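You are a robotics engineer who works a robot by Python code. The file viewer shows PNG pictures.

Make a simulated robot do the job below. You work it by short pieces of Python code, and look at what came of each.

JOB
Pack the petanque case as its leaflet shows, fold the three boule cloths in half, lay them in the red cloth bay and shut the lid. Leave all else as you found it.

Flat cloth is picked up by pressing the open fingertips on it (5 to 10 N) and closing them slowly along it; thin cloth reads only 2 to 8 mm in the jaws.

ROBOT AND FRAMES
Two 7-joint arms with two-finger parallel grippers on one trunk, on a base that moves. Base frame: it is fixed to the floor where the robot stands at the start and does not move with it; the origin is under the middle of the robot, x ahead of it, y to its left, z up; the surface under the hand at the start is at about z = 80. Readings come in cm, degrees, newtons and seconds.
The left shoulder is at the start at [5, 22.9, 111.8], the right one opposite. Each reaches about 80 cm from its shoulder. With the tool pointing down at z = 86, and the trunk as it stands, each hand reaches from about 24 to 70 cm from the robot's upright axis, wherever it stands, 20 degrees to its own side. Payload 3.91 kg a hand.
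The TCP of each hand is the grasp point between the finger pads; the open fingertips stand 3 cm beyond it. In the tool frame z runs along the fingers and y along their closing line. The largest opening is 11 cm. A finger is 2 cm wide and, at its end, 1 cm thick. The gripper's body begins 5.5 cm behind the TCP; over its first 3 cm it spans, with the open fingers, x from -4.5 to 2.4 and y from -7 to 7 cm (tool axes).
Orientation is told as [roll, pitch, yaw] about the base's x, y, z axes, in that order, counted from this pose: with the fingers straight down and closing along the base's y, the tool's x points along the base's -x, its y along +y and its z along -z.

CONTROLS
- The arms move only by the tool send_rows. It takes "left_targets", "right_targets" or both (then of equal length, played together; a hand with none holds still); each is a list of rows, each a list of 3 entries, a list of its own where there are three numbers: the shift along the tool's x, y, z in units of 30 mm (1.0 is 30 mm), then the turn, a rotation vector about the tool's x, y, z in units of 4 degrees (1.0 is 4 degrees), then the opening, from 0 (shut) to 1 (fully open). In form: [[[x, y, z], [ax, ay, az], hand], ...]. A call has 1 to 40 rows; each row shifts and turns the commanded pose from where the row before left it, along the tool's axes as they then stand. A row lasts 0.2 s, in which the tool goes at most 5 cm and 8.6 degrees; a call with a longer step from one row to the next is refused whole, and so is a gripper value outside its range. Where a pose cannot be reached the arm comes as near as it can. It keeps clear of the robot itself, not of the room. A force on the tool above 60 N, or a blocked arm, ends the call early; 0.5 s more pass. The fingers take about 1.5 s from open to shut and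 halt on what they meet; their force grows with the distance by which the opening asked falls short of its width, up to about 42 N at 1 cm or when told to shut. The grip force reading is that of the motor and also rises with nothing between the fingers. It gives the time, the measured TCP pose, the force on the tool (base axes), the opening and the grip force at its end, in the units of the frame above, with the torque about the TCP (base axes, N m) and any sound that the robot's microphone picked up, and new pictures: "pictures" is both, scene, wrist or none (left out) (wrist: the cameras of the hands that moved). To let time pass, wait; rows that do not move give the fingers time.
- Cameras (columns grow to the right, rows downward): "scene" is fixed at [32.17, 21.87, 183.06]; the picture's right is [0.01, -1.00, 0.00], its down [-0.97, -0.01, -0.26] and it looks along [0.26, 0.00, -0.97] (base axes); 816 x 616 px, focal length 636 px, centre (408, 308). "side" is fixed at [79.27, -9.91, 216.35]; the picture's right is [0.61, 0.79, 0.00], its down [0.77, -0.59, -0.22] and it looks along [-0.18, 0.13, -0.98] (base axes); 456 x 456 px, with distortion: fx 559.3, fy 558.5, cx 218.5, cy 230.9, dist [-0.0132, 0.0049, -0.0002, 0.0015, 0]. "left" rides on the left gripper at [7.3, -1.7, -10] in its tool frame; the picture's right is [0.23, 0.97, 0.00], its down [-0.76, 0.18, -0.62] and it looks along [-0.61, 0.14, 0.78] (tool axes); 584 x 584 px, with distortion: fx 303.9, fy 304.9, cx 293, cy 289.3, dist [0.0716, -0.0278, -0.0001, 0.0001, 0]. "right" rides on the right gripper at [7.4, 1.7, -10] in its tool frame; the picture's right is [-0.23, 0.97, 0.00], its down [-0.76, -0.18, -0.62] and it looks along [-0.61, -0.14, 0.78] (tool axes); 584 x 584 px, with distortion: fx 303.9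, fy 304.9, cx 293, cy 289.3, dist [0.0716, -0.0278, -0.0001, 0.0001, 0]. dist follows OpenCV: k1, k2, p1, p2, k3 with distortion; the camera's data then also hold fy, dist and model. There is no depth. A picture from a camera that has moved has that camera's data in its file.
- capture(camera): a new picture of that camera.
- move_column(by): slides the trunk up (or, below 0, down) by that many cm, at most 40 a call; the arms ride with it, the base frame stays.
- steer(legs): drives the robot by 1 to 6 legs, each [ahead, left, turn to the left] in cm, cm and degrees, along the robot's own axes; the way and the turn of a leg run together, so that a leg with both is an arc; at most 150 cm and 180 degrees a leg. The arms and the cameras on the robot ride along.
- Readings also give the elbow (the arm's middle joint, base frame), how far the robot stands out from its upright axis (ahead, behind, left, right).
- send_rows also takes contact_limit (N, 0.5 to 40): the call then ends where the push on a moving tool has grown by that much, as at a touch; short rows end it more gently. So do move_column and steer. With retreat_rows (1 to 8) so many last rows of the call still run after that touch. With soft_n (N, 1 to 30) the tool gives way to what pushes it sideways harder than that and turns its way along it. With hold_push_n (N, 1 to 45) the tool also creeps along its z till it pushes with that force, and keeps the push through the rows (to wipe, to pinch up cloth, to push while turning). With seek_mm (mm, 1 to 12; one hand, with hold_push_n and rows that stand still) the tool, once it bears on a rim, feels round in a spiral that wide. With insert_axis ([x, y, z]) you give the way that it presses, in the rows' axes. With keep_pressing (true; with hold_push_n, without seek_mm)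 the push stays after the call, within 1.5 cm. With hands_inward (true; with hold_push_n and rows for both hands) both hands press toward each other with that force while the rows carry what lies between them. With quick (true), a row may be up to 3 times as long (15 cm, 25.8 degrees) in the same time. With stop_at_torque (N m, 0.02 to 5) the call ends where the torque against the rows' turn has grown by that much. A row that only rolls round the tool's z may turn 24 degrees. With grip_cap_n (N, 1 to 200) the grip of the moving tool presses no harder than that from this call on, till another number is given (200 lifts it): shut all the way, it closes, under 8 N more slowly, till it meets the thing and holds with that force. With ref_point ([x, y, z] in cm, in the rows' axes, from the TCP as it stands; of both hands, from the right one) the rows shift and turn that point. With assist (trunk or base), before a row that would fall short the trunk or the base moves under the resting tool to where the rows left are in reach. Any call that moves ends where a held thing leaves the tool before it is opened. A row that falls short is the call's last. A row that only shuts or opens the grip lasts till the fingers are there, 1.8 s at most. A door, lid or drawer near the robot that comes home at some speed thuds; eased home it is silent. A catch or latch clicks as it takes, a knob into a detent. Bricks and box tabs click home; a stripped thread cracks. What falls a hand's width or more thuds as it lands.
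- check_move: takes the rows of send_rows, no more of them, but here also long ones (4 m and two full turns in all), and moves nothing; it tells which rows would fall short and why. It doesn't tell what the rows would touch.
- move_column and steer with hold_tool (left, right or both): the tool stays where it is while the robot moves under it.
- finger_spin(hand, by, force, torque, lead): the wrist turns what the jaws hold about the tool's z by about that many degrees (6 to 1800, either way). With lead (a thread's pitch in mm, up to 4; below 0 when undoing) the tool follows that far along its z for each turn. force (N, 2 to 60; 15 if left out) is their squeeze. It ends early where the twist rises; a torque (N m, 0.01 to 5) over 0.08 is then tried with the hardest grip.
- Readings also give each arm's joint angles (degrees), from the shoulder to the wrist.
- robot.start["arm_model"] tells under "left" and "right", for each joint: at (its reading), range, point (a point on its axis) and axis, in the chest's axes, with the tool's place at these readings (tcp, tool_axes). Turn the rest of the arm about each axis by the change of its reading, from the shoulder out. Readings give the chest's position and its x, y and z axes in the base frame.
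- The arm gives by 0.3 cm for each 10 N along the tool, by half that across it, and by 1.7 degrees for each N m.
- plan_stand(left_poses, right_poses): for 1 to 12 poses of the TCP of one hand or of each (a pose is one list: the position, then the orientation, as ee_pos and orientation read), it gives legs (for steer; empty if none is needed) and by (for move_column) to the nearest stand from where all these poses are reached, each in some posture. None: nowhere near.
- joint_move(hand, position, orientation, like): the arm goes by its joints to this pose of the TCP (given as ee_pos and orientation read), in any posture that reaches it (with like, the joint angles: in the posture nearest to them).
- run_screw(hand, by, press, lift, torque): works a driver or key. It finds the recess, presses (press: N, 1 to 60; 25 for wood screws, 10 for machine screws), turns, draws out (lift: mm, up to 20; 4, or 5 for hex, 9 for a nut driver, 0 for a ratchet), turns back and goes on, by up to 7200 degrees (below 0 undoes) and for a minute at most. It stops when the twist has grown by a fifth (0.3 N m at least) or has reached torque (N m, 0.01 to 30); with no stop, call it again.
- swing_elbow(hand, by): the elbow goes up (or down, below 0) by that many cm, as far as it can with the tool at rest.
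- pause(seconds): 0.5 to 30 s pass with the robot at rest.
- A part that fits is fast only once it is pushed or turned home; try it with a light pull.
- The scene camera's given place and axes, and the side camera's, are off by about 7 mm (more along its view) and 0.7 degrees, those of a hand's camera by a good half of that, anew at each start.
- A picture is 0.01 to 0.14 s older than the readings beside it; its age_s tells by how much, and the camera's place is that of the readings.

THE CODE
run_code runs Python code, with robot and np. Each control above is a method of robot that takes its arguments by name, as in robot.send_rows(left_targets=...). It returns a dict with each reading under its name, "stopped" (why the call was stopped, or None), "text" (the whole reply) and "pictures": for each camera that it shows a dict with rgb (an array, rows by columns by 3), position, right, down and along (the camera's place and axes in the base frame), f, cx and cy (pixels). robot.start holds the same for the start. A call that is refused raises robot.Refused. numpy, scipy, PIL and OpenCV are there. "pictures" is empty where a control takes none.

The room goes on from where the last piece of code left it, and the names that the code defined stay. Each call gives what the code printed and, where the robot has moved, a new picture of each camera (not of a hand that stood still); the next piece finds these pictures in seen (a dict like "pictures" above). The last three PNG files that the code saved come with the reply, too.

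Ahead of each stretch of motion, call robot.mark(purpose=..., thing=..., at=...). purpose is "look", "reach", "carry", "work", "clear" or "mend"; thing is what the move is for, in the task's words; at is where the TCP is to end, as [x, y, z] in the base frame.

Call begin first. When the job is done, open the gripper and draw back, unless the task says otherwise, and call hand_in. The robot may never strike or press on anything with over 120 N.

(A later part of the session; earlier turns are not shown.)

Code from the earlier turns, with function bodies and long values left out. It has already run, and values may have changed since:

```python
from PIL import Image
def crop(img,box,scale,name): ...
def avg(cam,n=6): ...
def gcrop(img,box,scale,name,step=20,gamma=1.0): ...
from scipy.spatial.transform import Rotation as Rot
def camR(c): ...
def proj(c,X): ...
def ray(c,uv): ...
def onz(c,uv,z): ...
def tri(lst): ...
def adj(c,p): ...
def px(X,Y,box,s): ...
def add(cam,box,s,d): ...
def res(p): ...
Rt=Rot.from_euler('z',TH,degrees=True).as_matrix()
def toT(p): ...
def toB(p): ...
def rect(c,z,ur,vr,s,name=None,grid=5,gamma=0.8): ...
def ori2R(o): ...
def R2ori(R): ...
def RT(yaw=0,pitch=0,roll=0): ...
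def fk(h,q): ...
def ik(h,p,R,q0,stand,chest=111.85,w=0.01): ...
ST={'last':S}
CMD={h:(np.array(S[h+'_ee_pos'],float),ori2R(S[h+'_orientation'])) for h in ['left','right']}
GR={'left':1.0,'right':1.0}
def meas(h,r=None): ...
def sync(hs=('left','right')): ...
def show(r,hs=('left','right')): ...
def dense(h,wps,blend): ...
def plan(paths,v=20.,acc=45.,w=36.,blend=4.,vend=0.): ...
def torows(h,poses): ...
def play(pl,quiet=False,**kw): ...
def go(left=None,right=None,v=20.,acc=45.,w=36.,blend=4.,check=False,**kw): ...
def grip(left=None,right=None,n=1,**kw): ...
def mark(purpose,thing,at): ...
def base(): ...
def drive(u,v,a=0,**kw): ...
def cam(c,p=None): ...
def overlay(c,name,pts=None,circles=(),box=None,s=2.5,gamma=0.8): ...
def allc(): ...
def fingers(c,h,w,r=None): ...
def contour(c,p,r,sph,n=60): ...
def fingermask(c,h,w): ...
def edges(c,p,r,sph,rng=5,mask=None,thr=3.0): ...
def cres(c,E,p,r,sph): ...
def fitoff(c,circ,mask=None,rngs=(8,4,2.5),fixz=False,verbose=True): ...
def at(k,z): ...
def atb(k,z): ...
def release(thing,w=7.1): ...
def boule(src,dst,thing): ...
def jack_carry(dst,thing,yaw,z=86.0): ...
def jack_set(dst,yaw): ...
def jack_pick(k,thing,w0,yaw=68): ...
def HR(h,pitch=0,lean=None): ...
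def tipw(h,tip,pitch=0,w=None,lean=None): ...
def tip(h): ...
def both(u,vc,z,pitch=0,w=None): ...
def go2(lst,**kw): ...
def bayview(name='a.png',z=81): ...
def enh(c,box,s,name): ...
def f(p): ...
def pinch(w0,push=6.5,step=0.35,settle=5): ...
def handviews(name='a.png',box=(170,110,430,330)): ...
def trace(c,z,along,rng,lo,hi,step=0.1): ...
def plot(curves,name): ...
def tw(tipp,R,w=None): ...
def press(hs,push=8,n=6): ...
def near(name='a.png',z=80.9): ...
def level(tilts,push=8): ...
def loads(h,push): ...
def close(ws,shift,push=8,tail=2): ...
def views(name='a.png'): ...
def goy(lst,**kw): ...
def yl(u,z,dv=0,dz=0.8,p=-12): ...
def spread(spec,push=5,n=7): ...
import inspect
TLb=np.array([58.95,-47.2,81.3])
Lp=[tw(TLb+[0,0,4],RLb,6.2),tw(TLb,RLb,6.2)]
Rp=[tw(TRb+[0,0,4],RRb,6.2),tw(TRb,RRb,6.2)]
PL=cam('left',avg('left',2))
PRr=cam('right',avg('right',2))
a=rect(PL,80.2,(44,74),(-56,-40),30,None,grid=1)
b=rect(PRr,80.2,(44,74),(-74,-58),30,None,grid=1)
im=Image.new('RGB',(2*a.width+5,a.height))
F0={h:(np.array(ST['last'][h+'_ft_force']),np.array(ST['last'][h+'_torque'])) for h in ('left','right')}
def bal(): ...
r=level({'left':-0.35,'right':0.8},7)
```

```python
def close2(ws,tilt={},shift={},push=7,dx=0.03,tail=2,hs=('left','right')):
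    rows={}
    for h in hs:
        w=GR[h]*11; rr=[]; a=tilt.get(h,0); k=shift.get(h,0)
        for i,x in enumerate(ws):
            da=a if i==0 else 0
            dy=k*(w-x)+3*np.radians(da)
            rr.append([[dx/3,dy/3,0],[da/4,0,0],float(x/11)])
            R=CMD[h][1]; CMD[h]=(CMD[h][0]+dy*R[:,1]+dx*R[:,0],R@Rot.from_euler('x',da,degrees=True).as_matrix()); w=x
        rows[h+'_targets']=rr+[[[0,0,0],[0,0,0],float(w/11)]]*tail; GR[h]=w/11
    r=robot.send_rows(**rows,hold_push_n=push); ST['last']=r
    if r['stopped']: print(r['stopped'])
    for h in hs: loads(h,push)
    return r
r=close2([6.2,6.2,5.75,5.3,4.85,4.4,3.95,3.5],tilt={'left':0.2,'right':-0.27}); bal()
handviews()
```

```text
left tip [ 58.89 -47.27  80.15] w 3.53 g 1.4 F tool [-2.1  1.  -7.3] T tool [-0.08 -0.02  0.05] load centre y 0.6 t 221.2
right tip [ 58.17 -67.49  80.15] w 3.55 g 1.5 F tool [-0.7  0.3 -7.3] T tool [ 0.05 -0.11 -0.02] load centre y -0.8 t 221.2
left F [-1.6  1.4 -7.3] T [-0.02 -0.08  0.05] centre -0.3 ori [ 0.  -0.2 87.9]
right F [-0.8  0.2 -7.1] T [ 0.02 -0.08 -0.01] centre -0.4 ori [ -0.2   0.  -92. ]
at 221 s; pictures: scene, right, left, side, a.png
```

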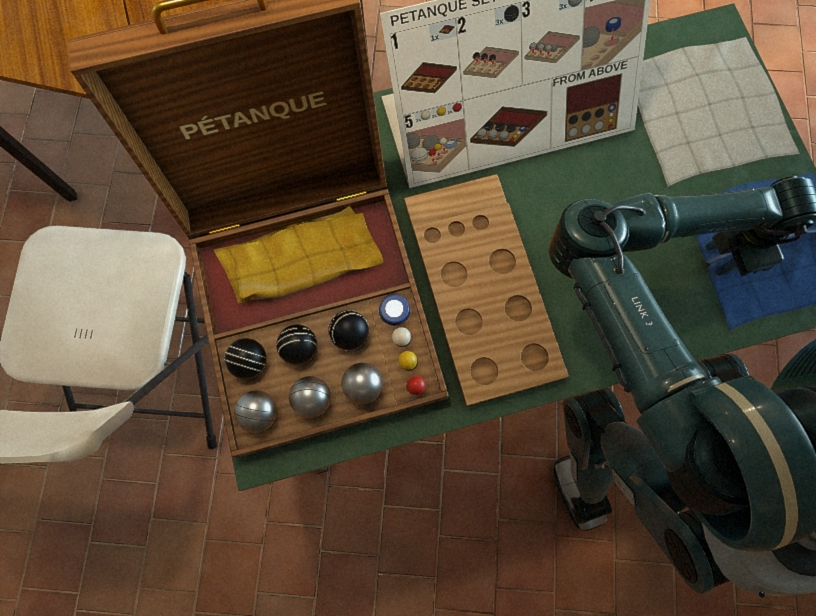

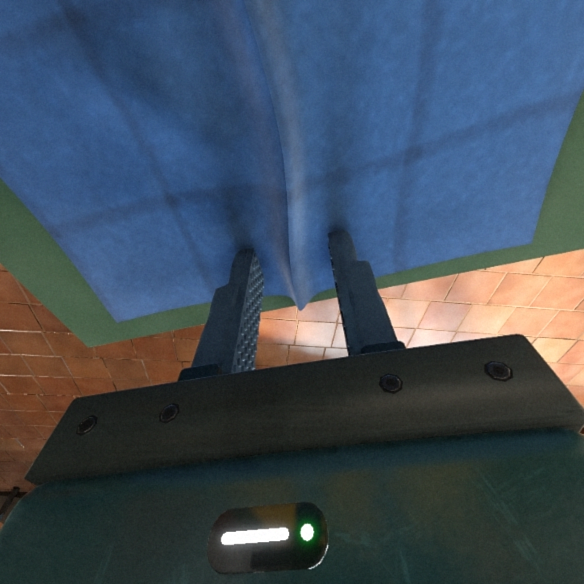

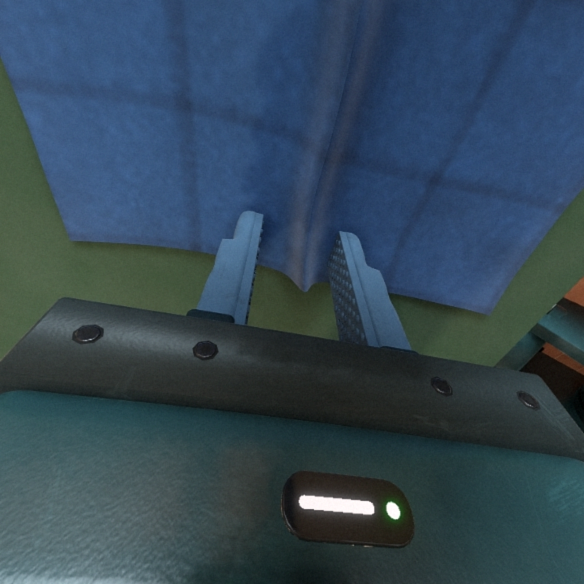

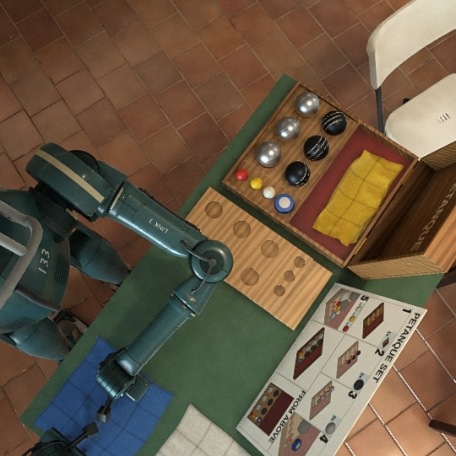

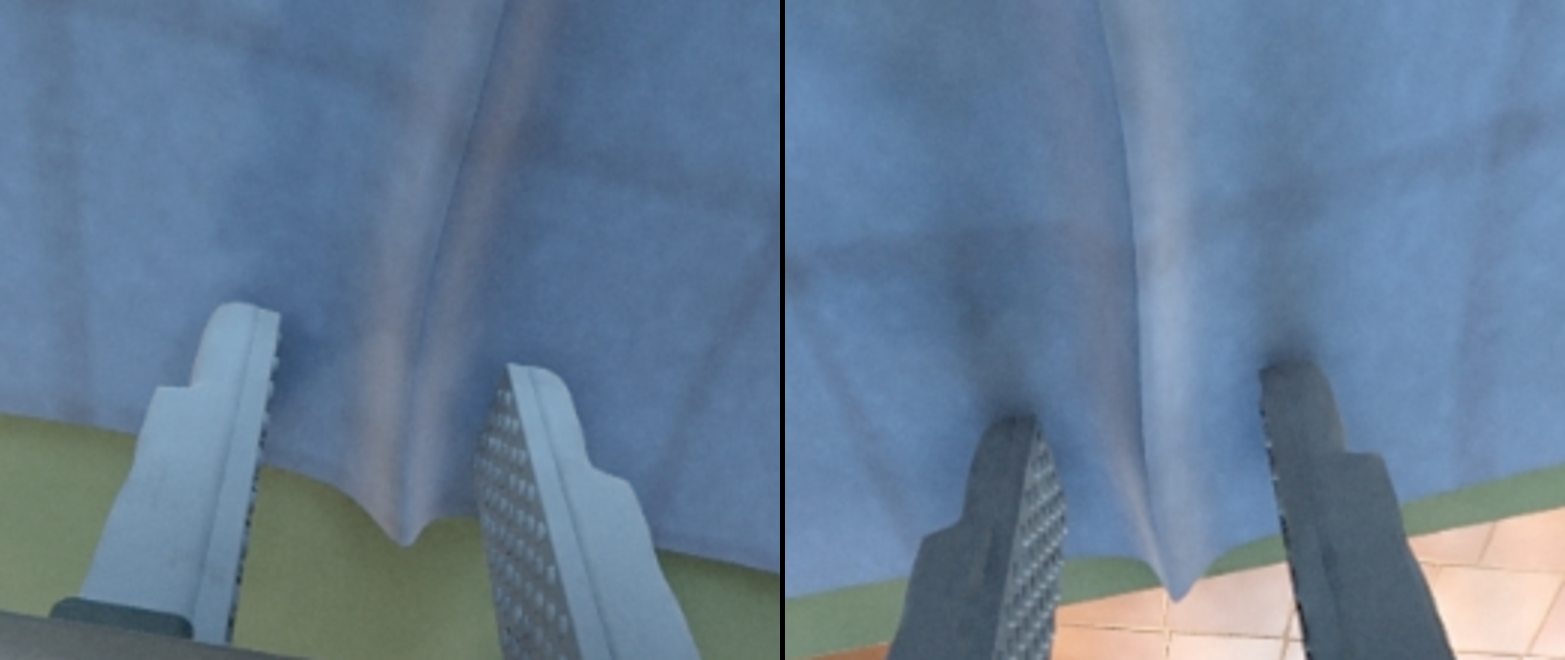

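```python
r=close2([3.0,2.5,2.0,1.45,0],tail=3); bal()
handviews()
```

```text
left tip [ 58.74 -47.45  80.15] w 0.36 g 5.2 F tool [-3.3  2.9 -5. ] T tool [-0.04  0.05  0.01] load centre y -0.9 t 229.0
right tip [ 58.14 -67.31  80.14] w 0.25 g 37.8 F tool [-2.   1.1 -8.2] T tool [0.16 0.05 0.05] load centre y -2.4 t 229.0
left F [-2.8  3.3 -5. ] T [ 0.01 -0.01  0.01] centre -2.2 ori [-0.   0.1 87.6]
right F [-2.1  1.  -8. ] T [0.13 0.09 0.06] centre -2.0 ori [ -0.3   0.1 -92.1]
at 229 s; pictures: scene, right, left, side, a.png
```

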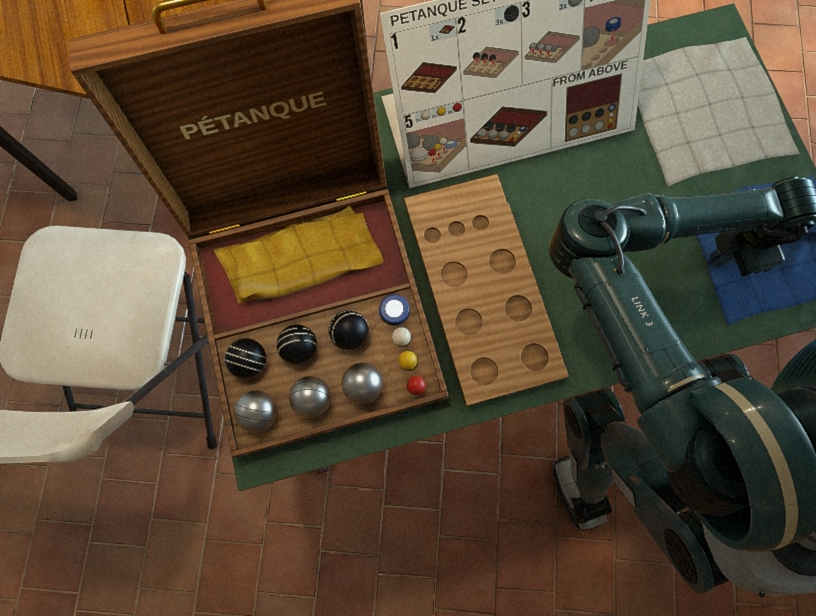

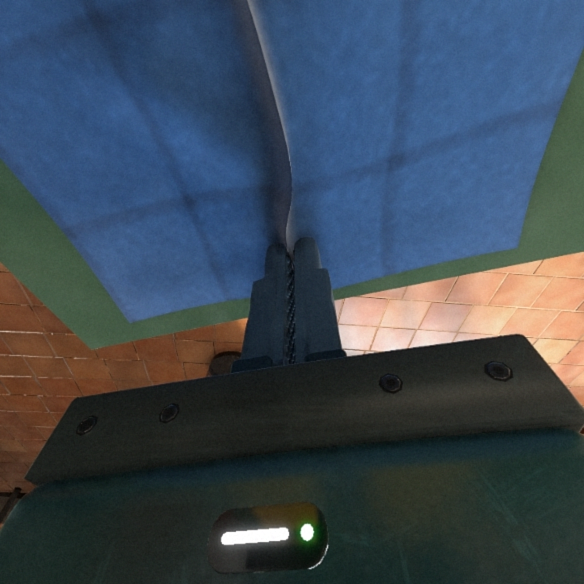

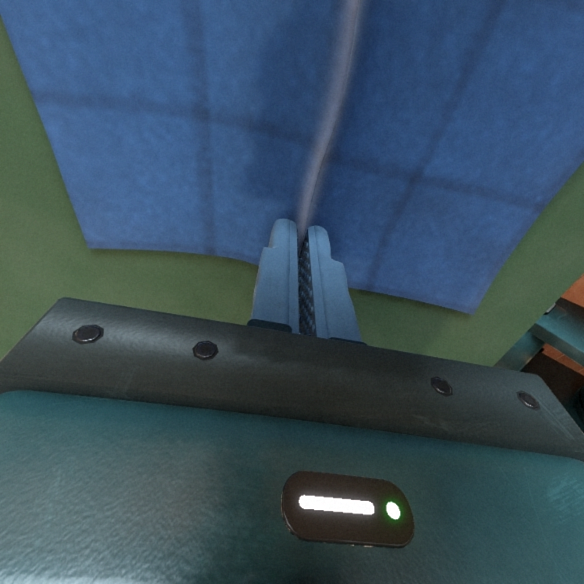

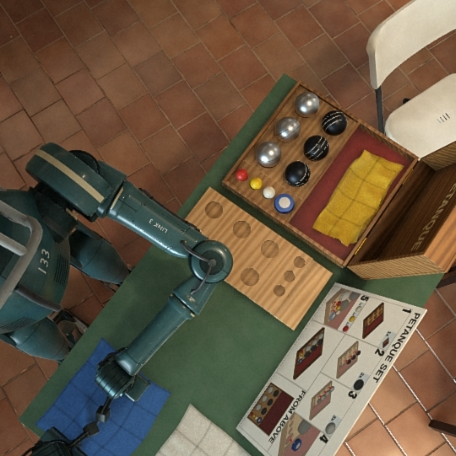

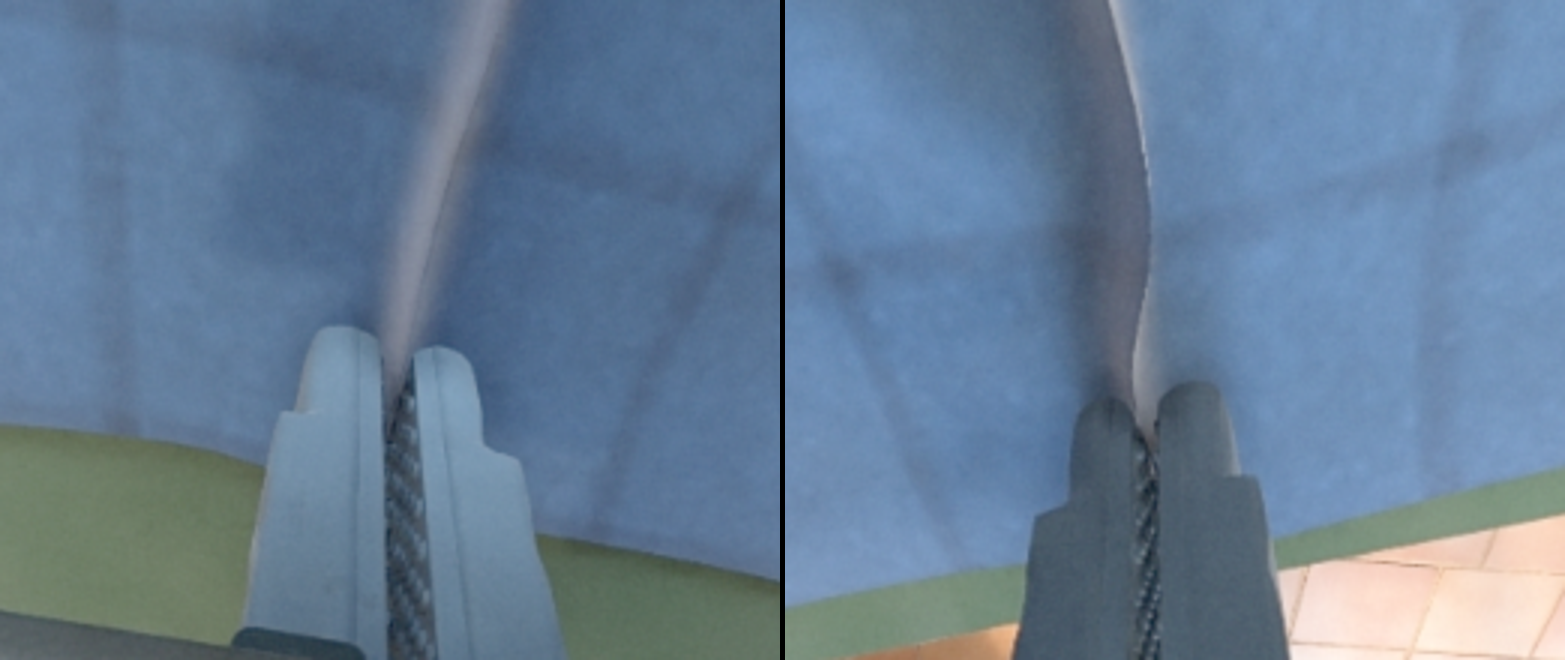

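```python
r=robot.capture(camera='left'); print(r['text'])
```

```text
taken
at 229 s; pictures: none, as the robot has not moved
```

```python
r=robot.pause(seconds=0.5); ST['last']=r; show(r)
```

```text
t 229.5 stopped None base [36.47, -34.53, 16.3] chest 111.72
  left T [ 58.74 -47.46  83.15] ori [-0.   0.1 87.6] dcmd [-0.2   0.13  0.21] F [-2.5  3.5  5.7] w 0.36 g 5.4 q [78.4, 8.3, -96.7, 104.3, -103.2, 84.8, 4.8]
  right T [ 58.16 -67.32  83.14] ori [ -0.3   0.1 -92.1] dcmd [-0.03  0.09  0.21] F [ 0.7 -1.7  7.4] w 0.25 g 38.2 q [80.3, 65.6, -100.4, 129.6, -105.3, 77.9, -21.9]
at 230 s; pictures: scene, side
```

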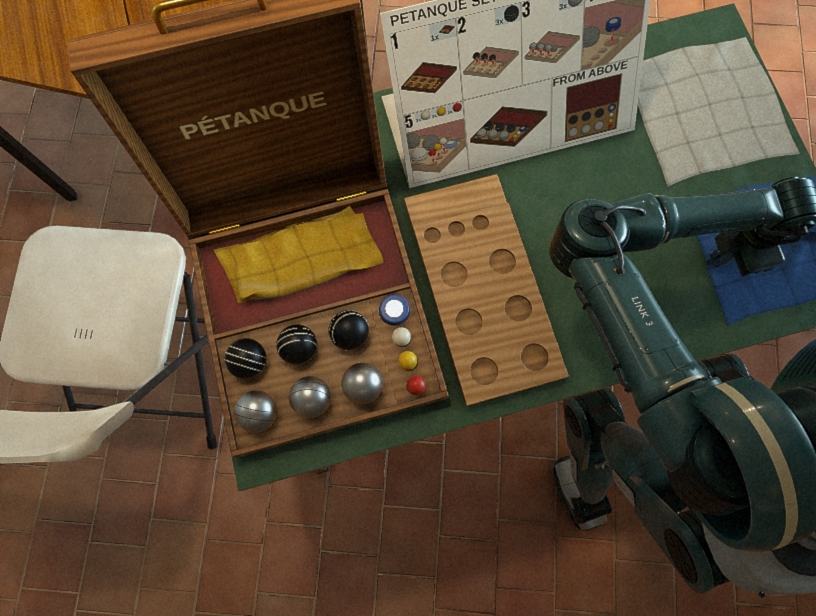

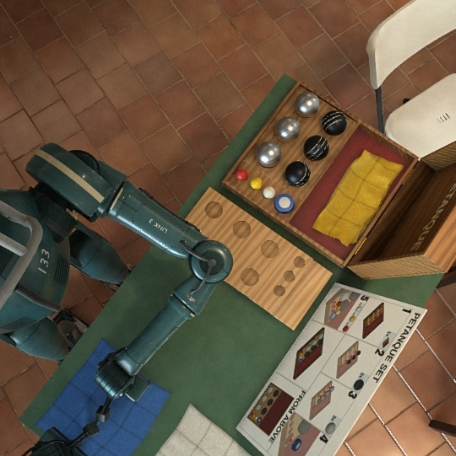

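```python
SP=20.4
def pair(u,vc,z,pitch=0,w=None,sep=None,yaw=0,lean=0):
    s=(sep or SP)/2; d=np.array([-np.sin(np.radians(yaw)),np.cos(np.radians(yaw)),0])*s; c=np.array([u,vc,z],float)
    return tw(c+d,RT(90+yaw,pitch,-lean),w),tw(c-d,RT(-90+yaw,pitch,lean),w)
def gop(lst,**kw):
    W=[pair(*x[:5],**(x[5] if len(x)>5 else {})) for x in lst]; return go(left=[w[0] for w in W],right=[w[1] for w in W],**kw)
path=[(58.5,-57.4,83,0,0,dict(yaw=-2,sep=20.1)),(58.5,-57.4,94,0,0,dict(yaw=-2)),(76,-31,98.5,0,0)]
gop(path,check=True,v=16,blend=5)
```

```text
16 rows: every row is in reach
at 230 s; pictures: scene, side
```

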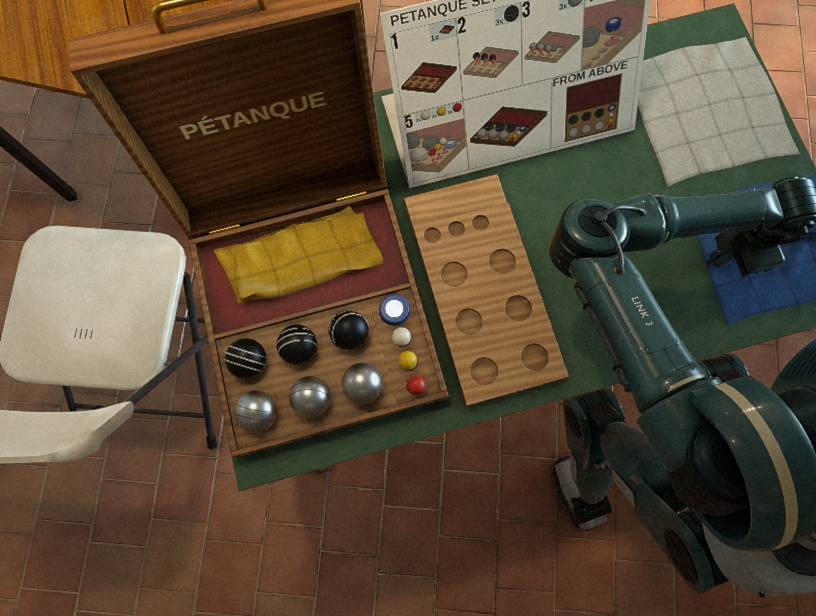

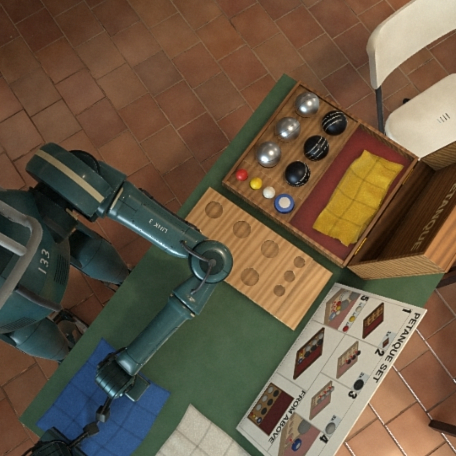

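```python
SP=20.3
mark('carry','blue boule cloth',[76,-20.85,101.5])
r=gop(path,v=16,blend=5,grip_cap_n=200)
handviews(box=(100,60,500,400))
```

```text
t 233.3 stopped None base [36.47, -34.53, 16.3] chest 111.56
  left T [ 76.01 -20.67 101.45] ori [-0.3 -0.3 89.8] dcmd [ 0.01  0.18 -0.05] F [-0.   0.3  0. ] w 0.23 g 41.9 q [93.3, 42.2, -78.7, 88.8, -88.2, 103.5, -43.2]
  right T [ 75.99 -40.99 101.38] ori [ -0.1  -0.2 -90. ] dcmd [-0.01  0.16 -0.12] F [ 0.1  0.4 -0.2] w 0.25 g 38.3 q [99.8, 5.2, -88.1, 68.1, -81.9, 96.4, -26.5]
  | left joints allow a turn about the tool's z of: [120.0, -210.0]
  | right joints allow a turn about the tool's z of: [200.0, -140.0]
at 234 s; pictures: scene, right, left, side
```

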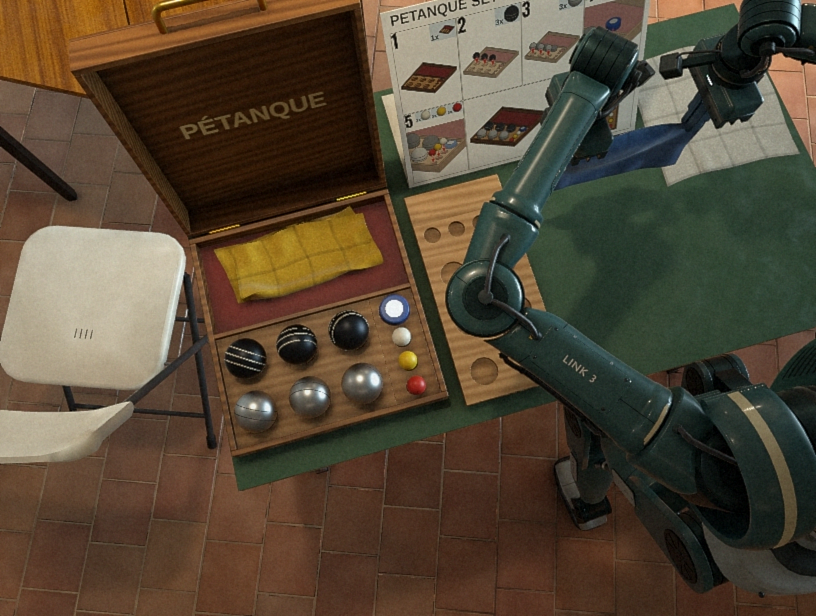

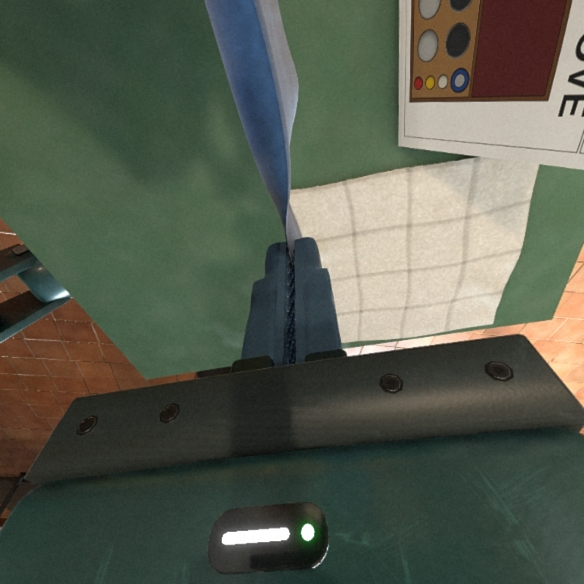

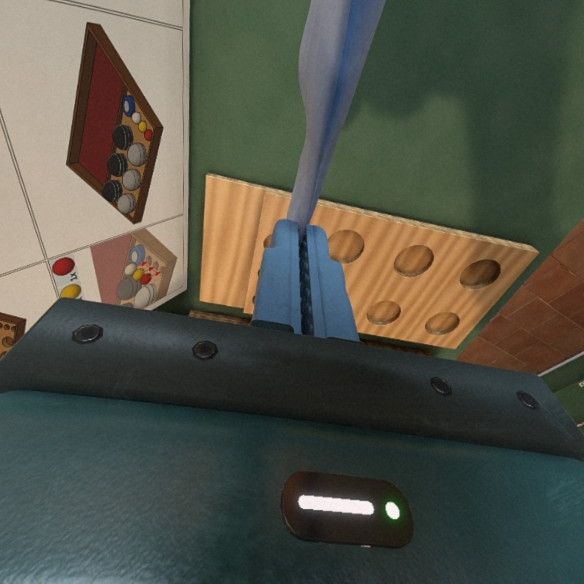

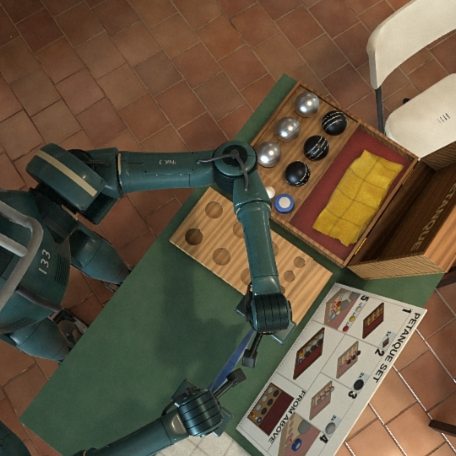

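```python
mark('carry','blue boule cloth',[76.2,30.6,101.5])
r=drive(25.5,8.0,0)
print(tip('left'),tip('right'))
views()
```

```text
t 238.9 stopped None base [22.76, 14.61, 16.5] chest 111.57
  left T [ 76.32  30.06 101.42] ori [-0.2  0.2 89.7] dcmd [0. 0. 0.] F [0.1 0.2 0.1] w 0.23 g 41.4 q [93.1, 42.4, -78.5, 88.9, -87.9, 103.3, -43.2]
  right T [ 76.28   9.7  101.37] ori [ -0.2  -0.1 -90.2] dcmd [0. 0. 0.] F [0.5 0.2 0.1] w 0.25 g 38.0 q [99.8, 5.3, -88.1, 68.2, -81.9, 96.4, -26.4]
stand [25.96  7.59  0.1 ]
[76.33399656 30.0533421  98.42003655] [76.27099673  9.69191139 98.37002285]
at 239 s; pictures: scene, right, left, side, a.png
```

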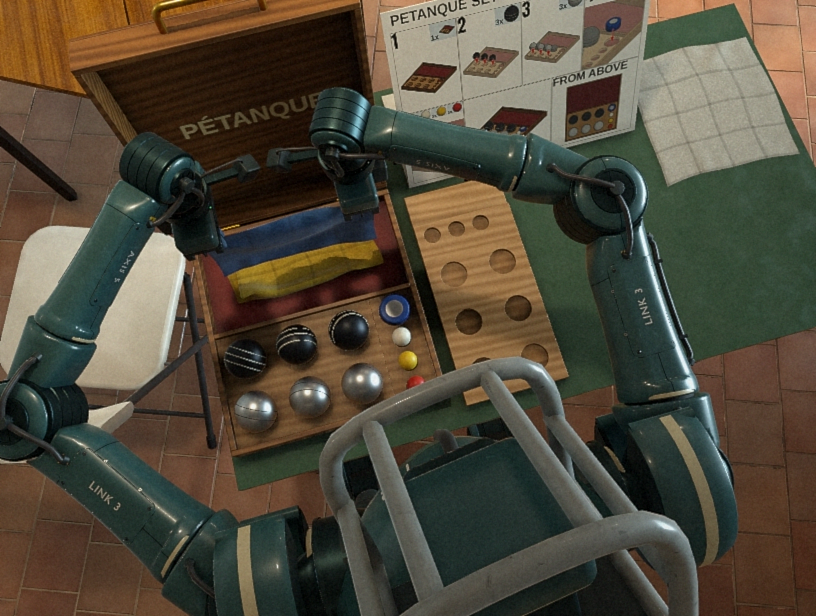

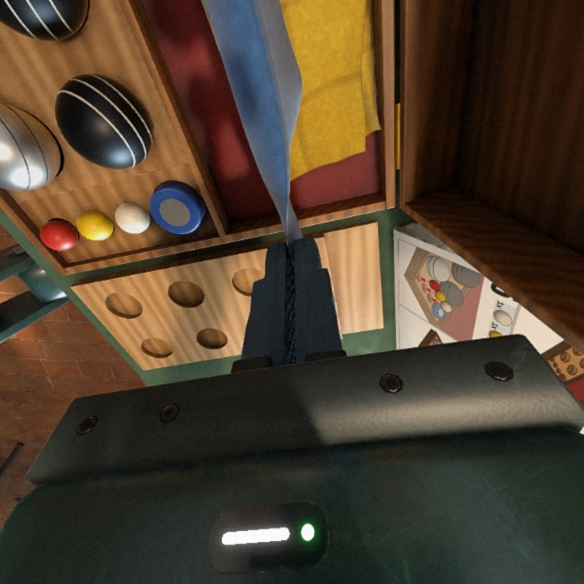

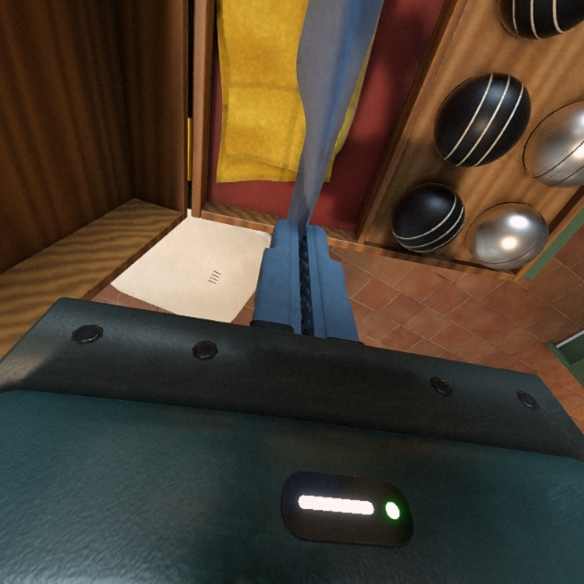

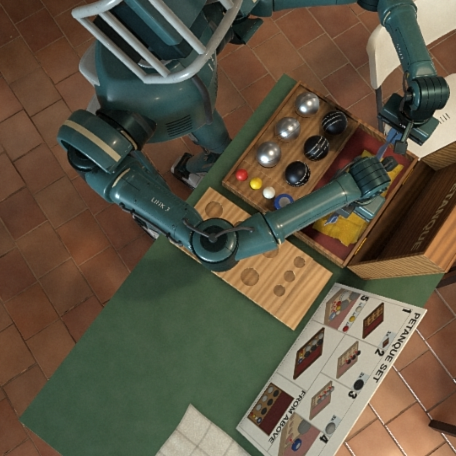

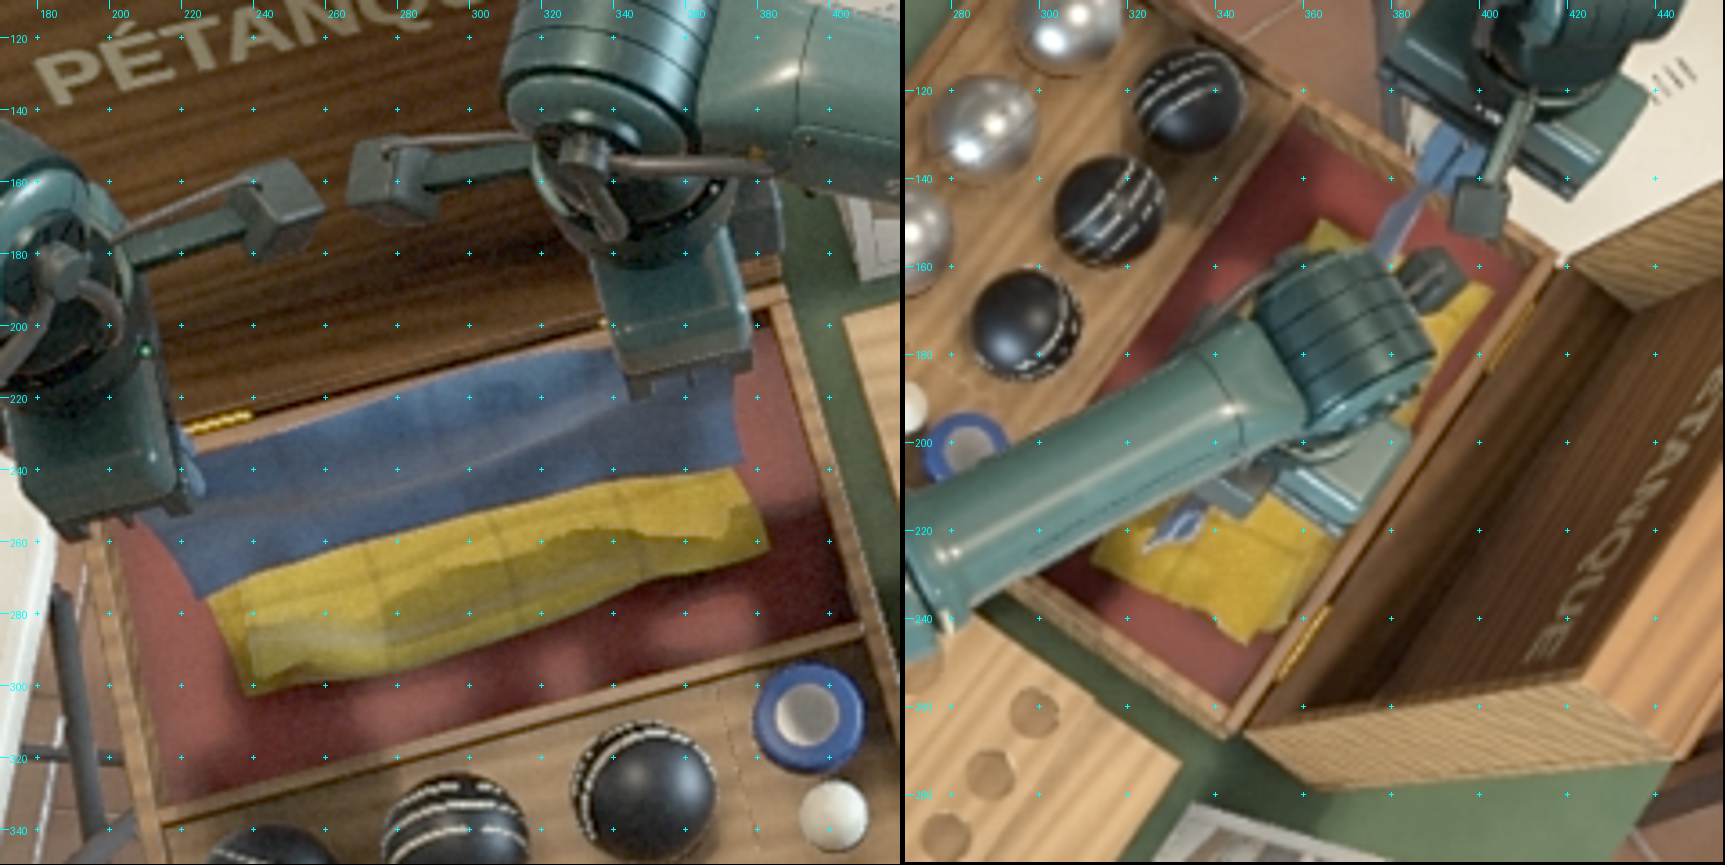

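```python
Ps=cam('scene',avg('scene',4)); Pd=cam('side',avg('side',4)); PL=cam('left',avg('left',2)); PRr=cam('right',avg('right',2))
def onu(c,px_,u):
    d=ray(c,px_); d=d[1] if isinstance(d,tuple) else d
    o=toT(c['position']); dT=Rt.T@np.array(d).ravel(); t=(u-o[0])/dT[0]; return o+t*dT
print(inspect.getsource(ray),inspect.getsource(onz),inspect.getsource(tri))
for p in [(170+200/3.6,110+600/3.6),(170+370/3.6,110+540/3.6),(170+560/3.6,110+490/3.6),(170+745/3.6,110+465/3.6),(170+400/3.6,110+395/3.6)]:
    print(np.round(p,1),onu(Ps,p,76.3).round(1))
bayview(z=81)
```

```text
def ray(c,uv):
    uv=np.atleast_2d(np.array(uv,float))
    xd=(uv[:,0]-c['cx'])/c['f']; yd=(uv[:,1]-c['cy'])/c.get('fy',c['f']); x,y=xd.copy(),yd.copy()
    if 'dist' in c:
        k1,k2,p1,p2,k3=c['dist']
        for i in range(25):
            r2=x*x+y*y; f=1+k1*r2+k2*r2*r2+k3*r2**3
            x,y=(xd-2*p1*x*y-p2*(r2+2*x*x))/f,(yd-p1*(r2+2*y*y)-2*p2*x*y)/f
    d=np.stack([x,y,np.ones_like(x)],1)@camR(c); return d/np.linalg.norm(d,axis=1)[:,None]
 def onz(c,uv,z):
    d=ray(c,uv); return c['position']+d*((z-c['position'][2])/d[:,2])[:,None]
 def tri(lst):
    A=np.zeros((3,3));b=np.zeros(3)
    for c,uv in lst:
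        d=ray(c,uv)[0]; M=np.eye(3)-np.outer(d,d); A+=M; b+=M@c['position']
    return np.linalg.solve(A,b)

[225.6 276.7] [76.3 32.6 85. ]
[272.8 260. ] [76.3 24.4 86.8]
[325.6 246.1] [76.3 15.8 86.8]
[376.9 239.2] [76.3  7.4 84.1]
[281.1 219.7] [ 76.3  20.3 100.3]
at 239 s; pictures: a.png
```

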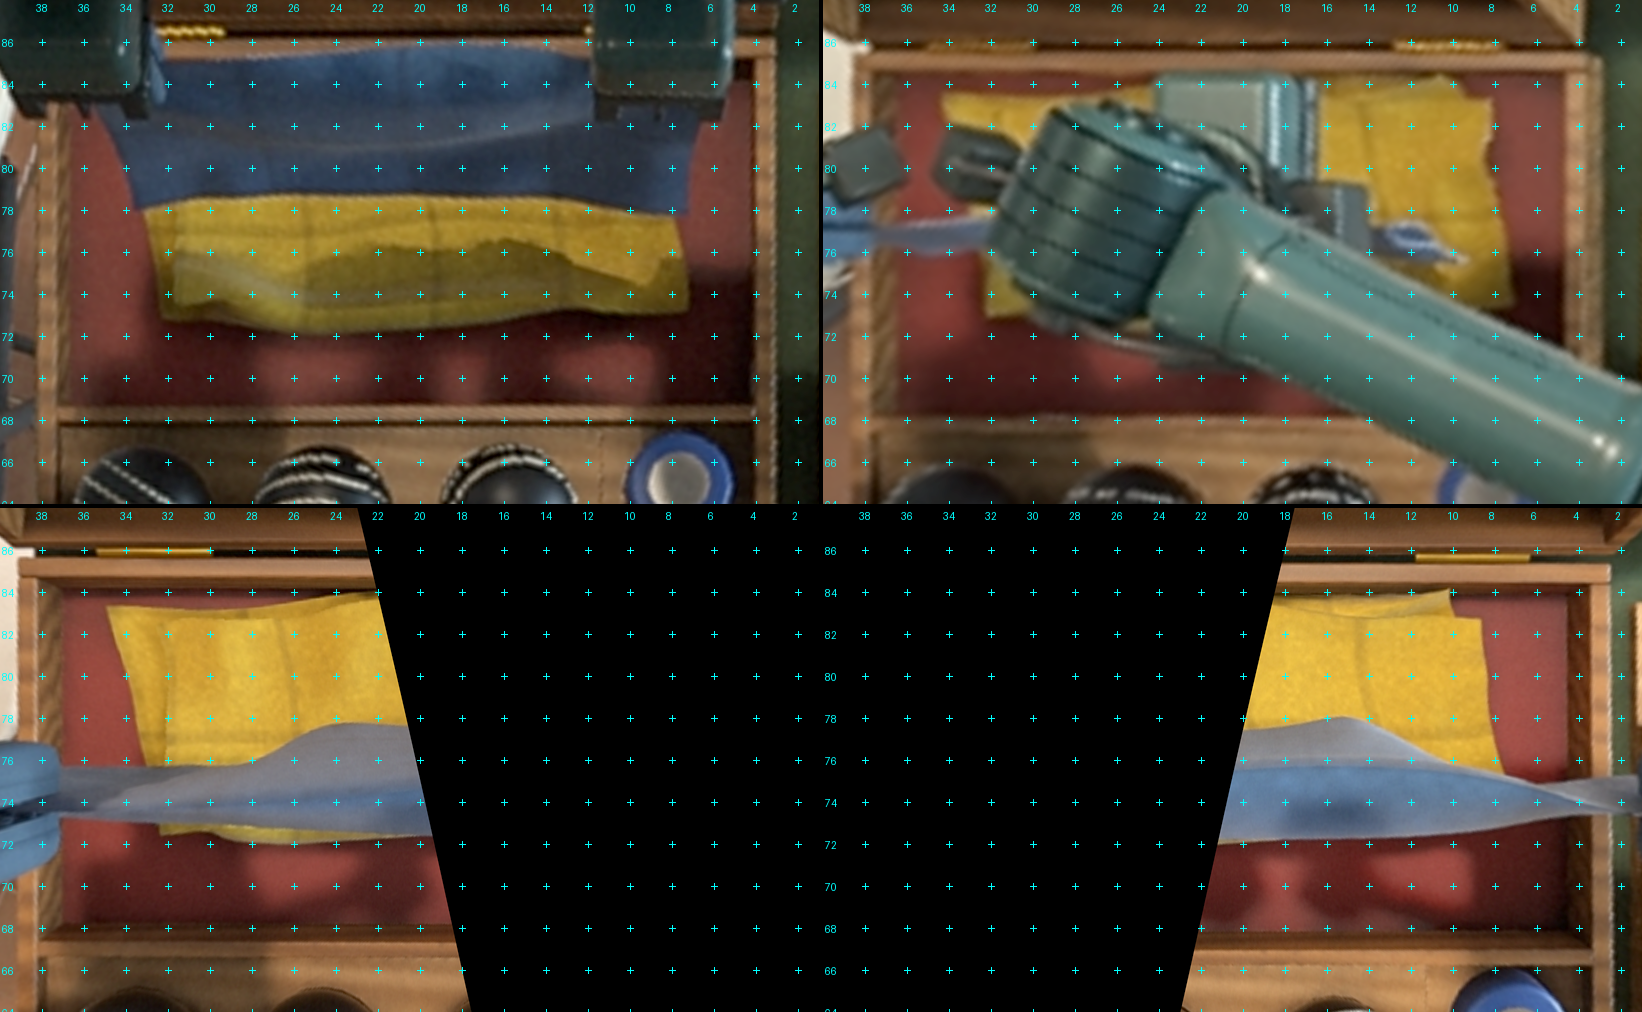

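```python
VC=20.7
p1=[(80.5,VC,96.5,-10,0),(82.0,VC,92.6,-15,0)]
p2=[(82.0,VC,91.0,-15,0),(80.3,VC,89.6,-17,0),(77.2,VC,87.0,-21,0),(74.4,VC,84.8,-24,0),(73.2,VC,84.1,-24,0)]
r=gop(p1+p2,check=True)
if 'every row' in r['text']:
    mark('carry','blue boule cloth',pair(*p1[-1])[0][0])
    gop(p1,v=9,acc=20,blend=3)
    views(); near('b.png',81.3)
```

```text
8 rows: every row is in reach
t 240.8 stopped None base [22.75, 14.62, 16.6] chest 111.57
  left T [81.18 30.89 95.49] ori [-15.2   0.   89.9] dcmd [-0.04  0.04 -0.01] F [-0.1  0.2 -0.1] w 0.23 g 42.4 q [86.5, 44.7, -81.0, 91.3, -103.4, 86.0, -43.9]
  right T [81.22 10.58 95.51] ori [ 15.    0.  -89.8] dcmd [-0.    0.03  0.01] F [0.2 0.6 0.2] w 0.25 g 37.2 q [95.9, 4.6, -94.7, 69.5, -96.6, 81.8, -24.6]
  | left joints allow a turn about the tool's z of: [130.0, -220.0]
  | right joints allow a turn about the tool's z of: [200.0, -140.0]
at 242 s; pictures: scene, right, left, side, a.png, b.png
```

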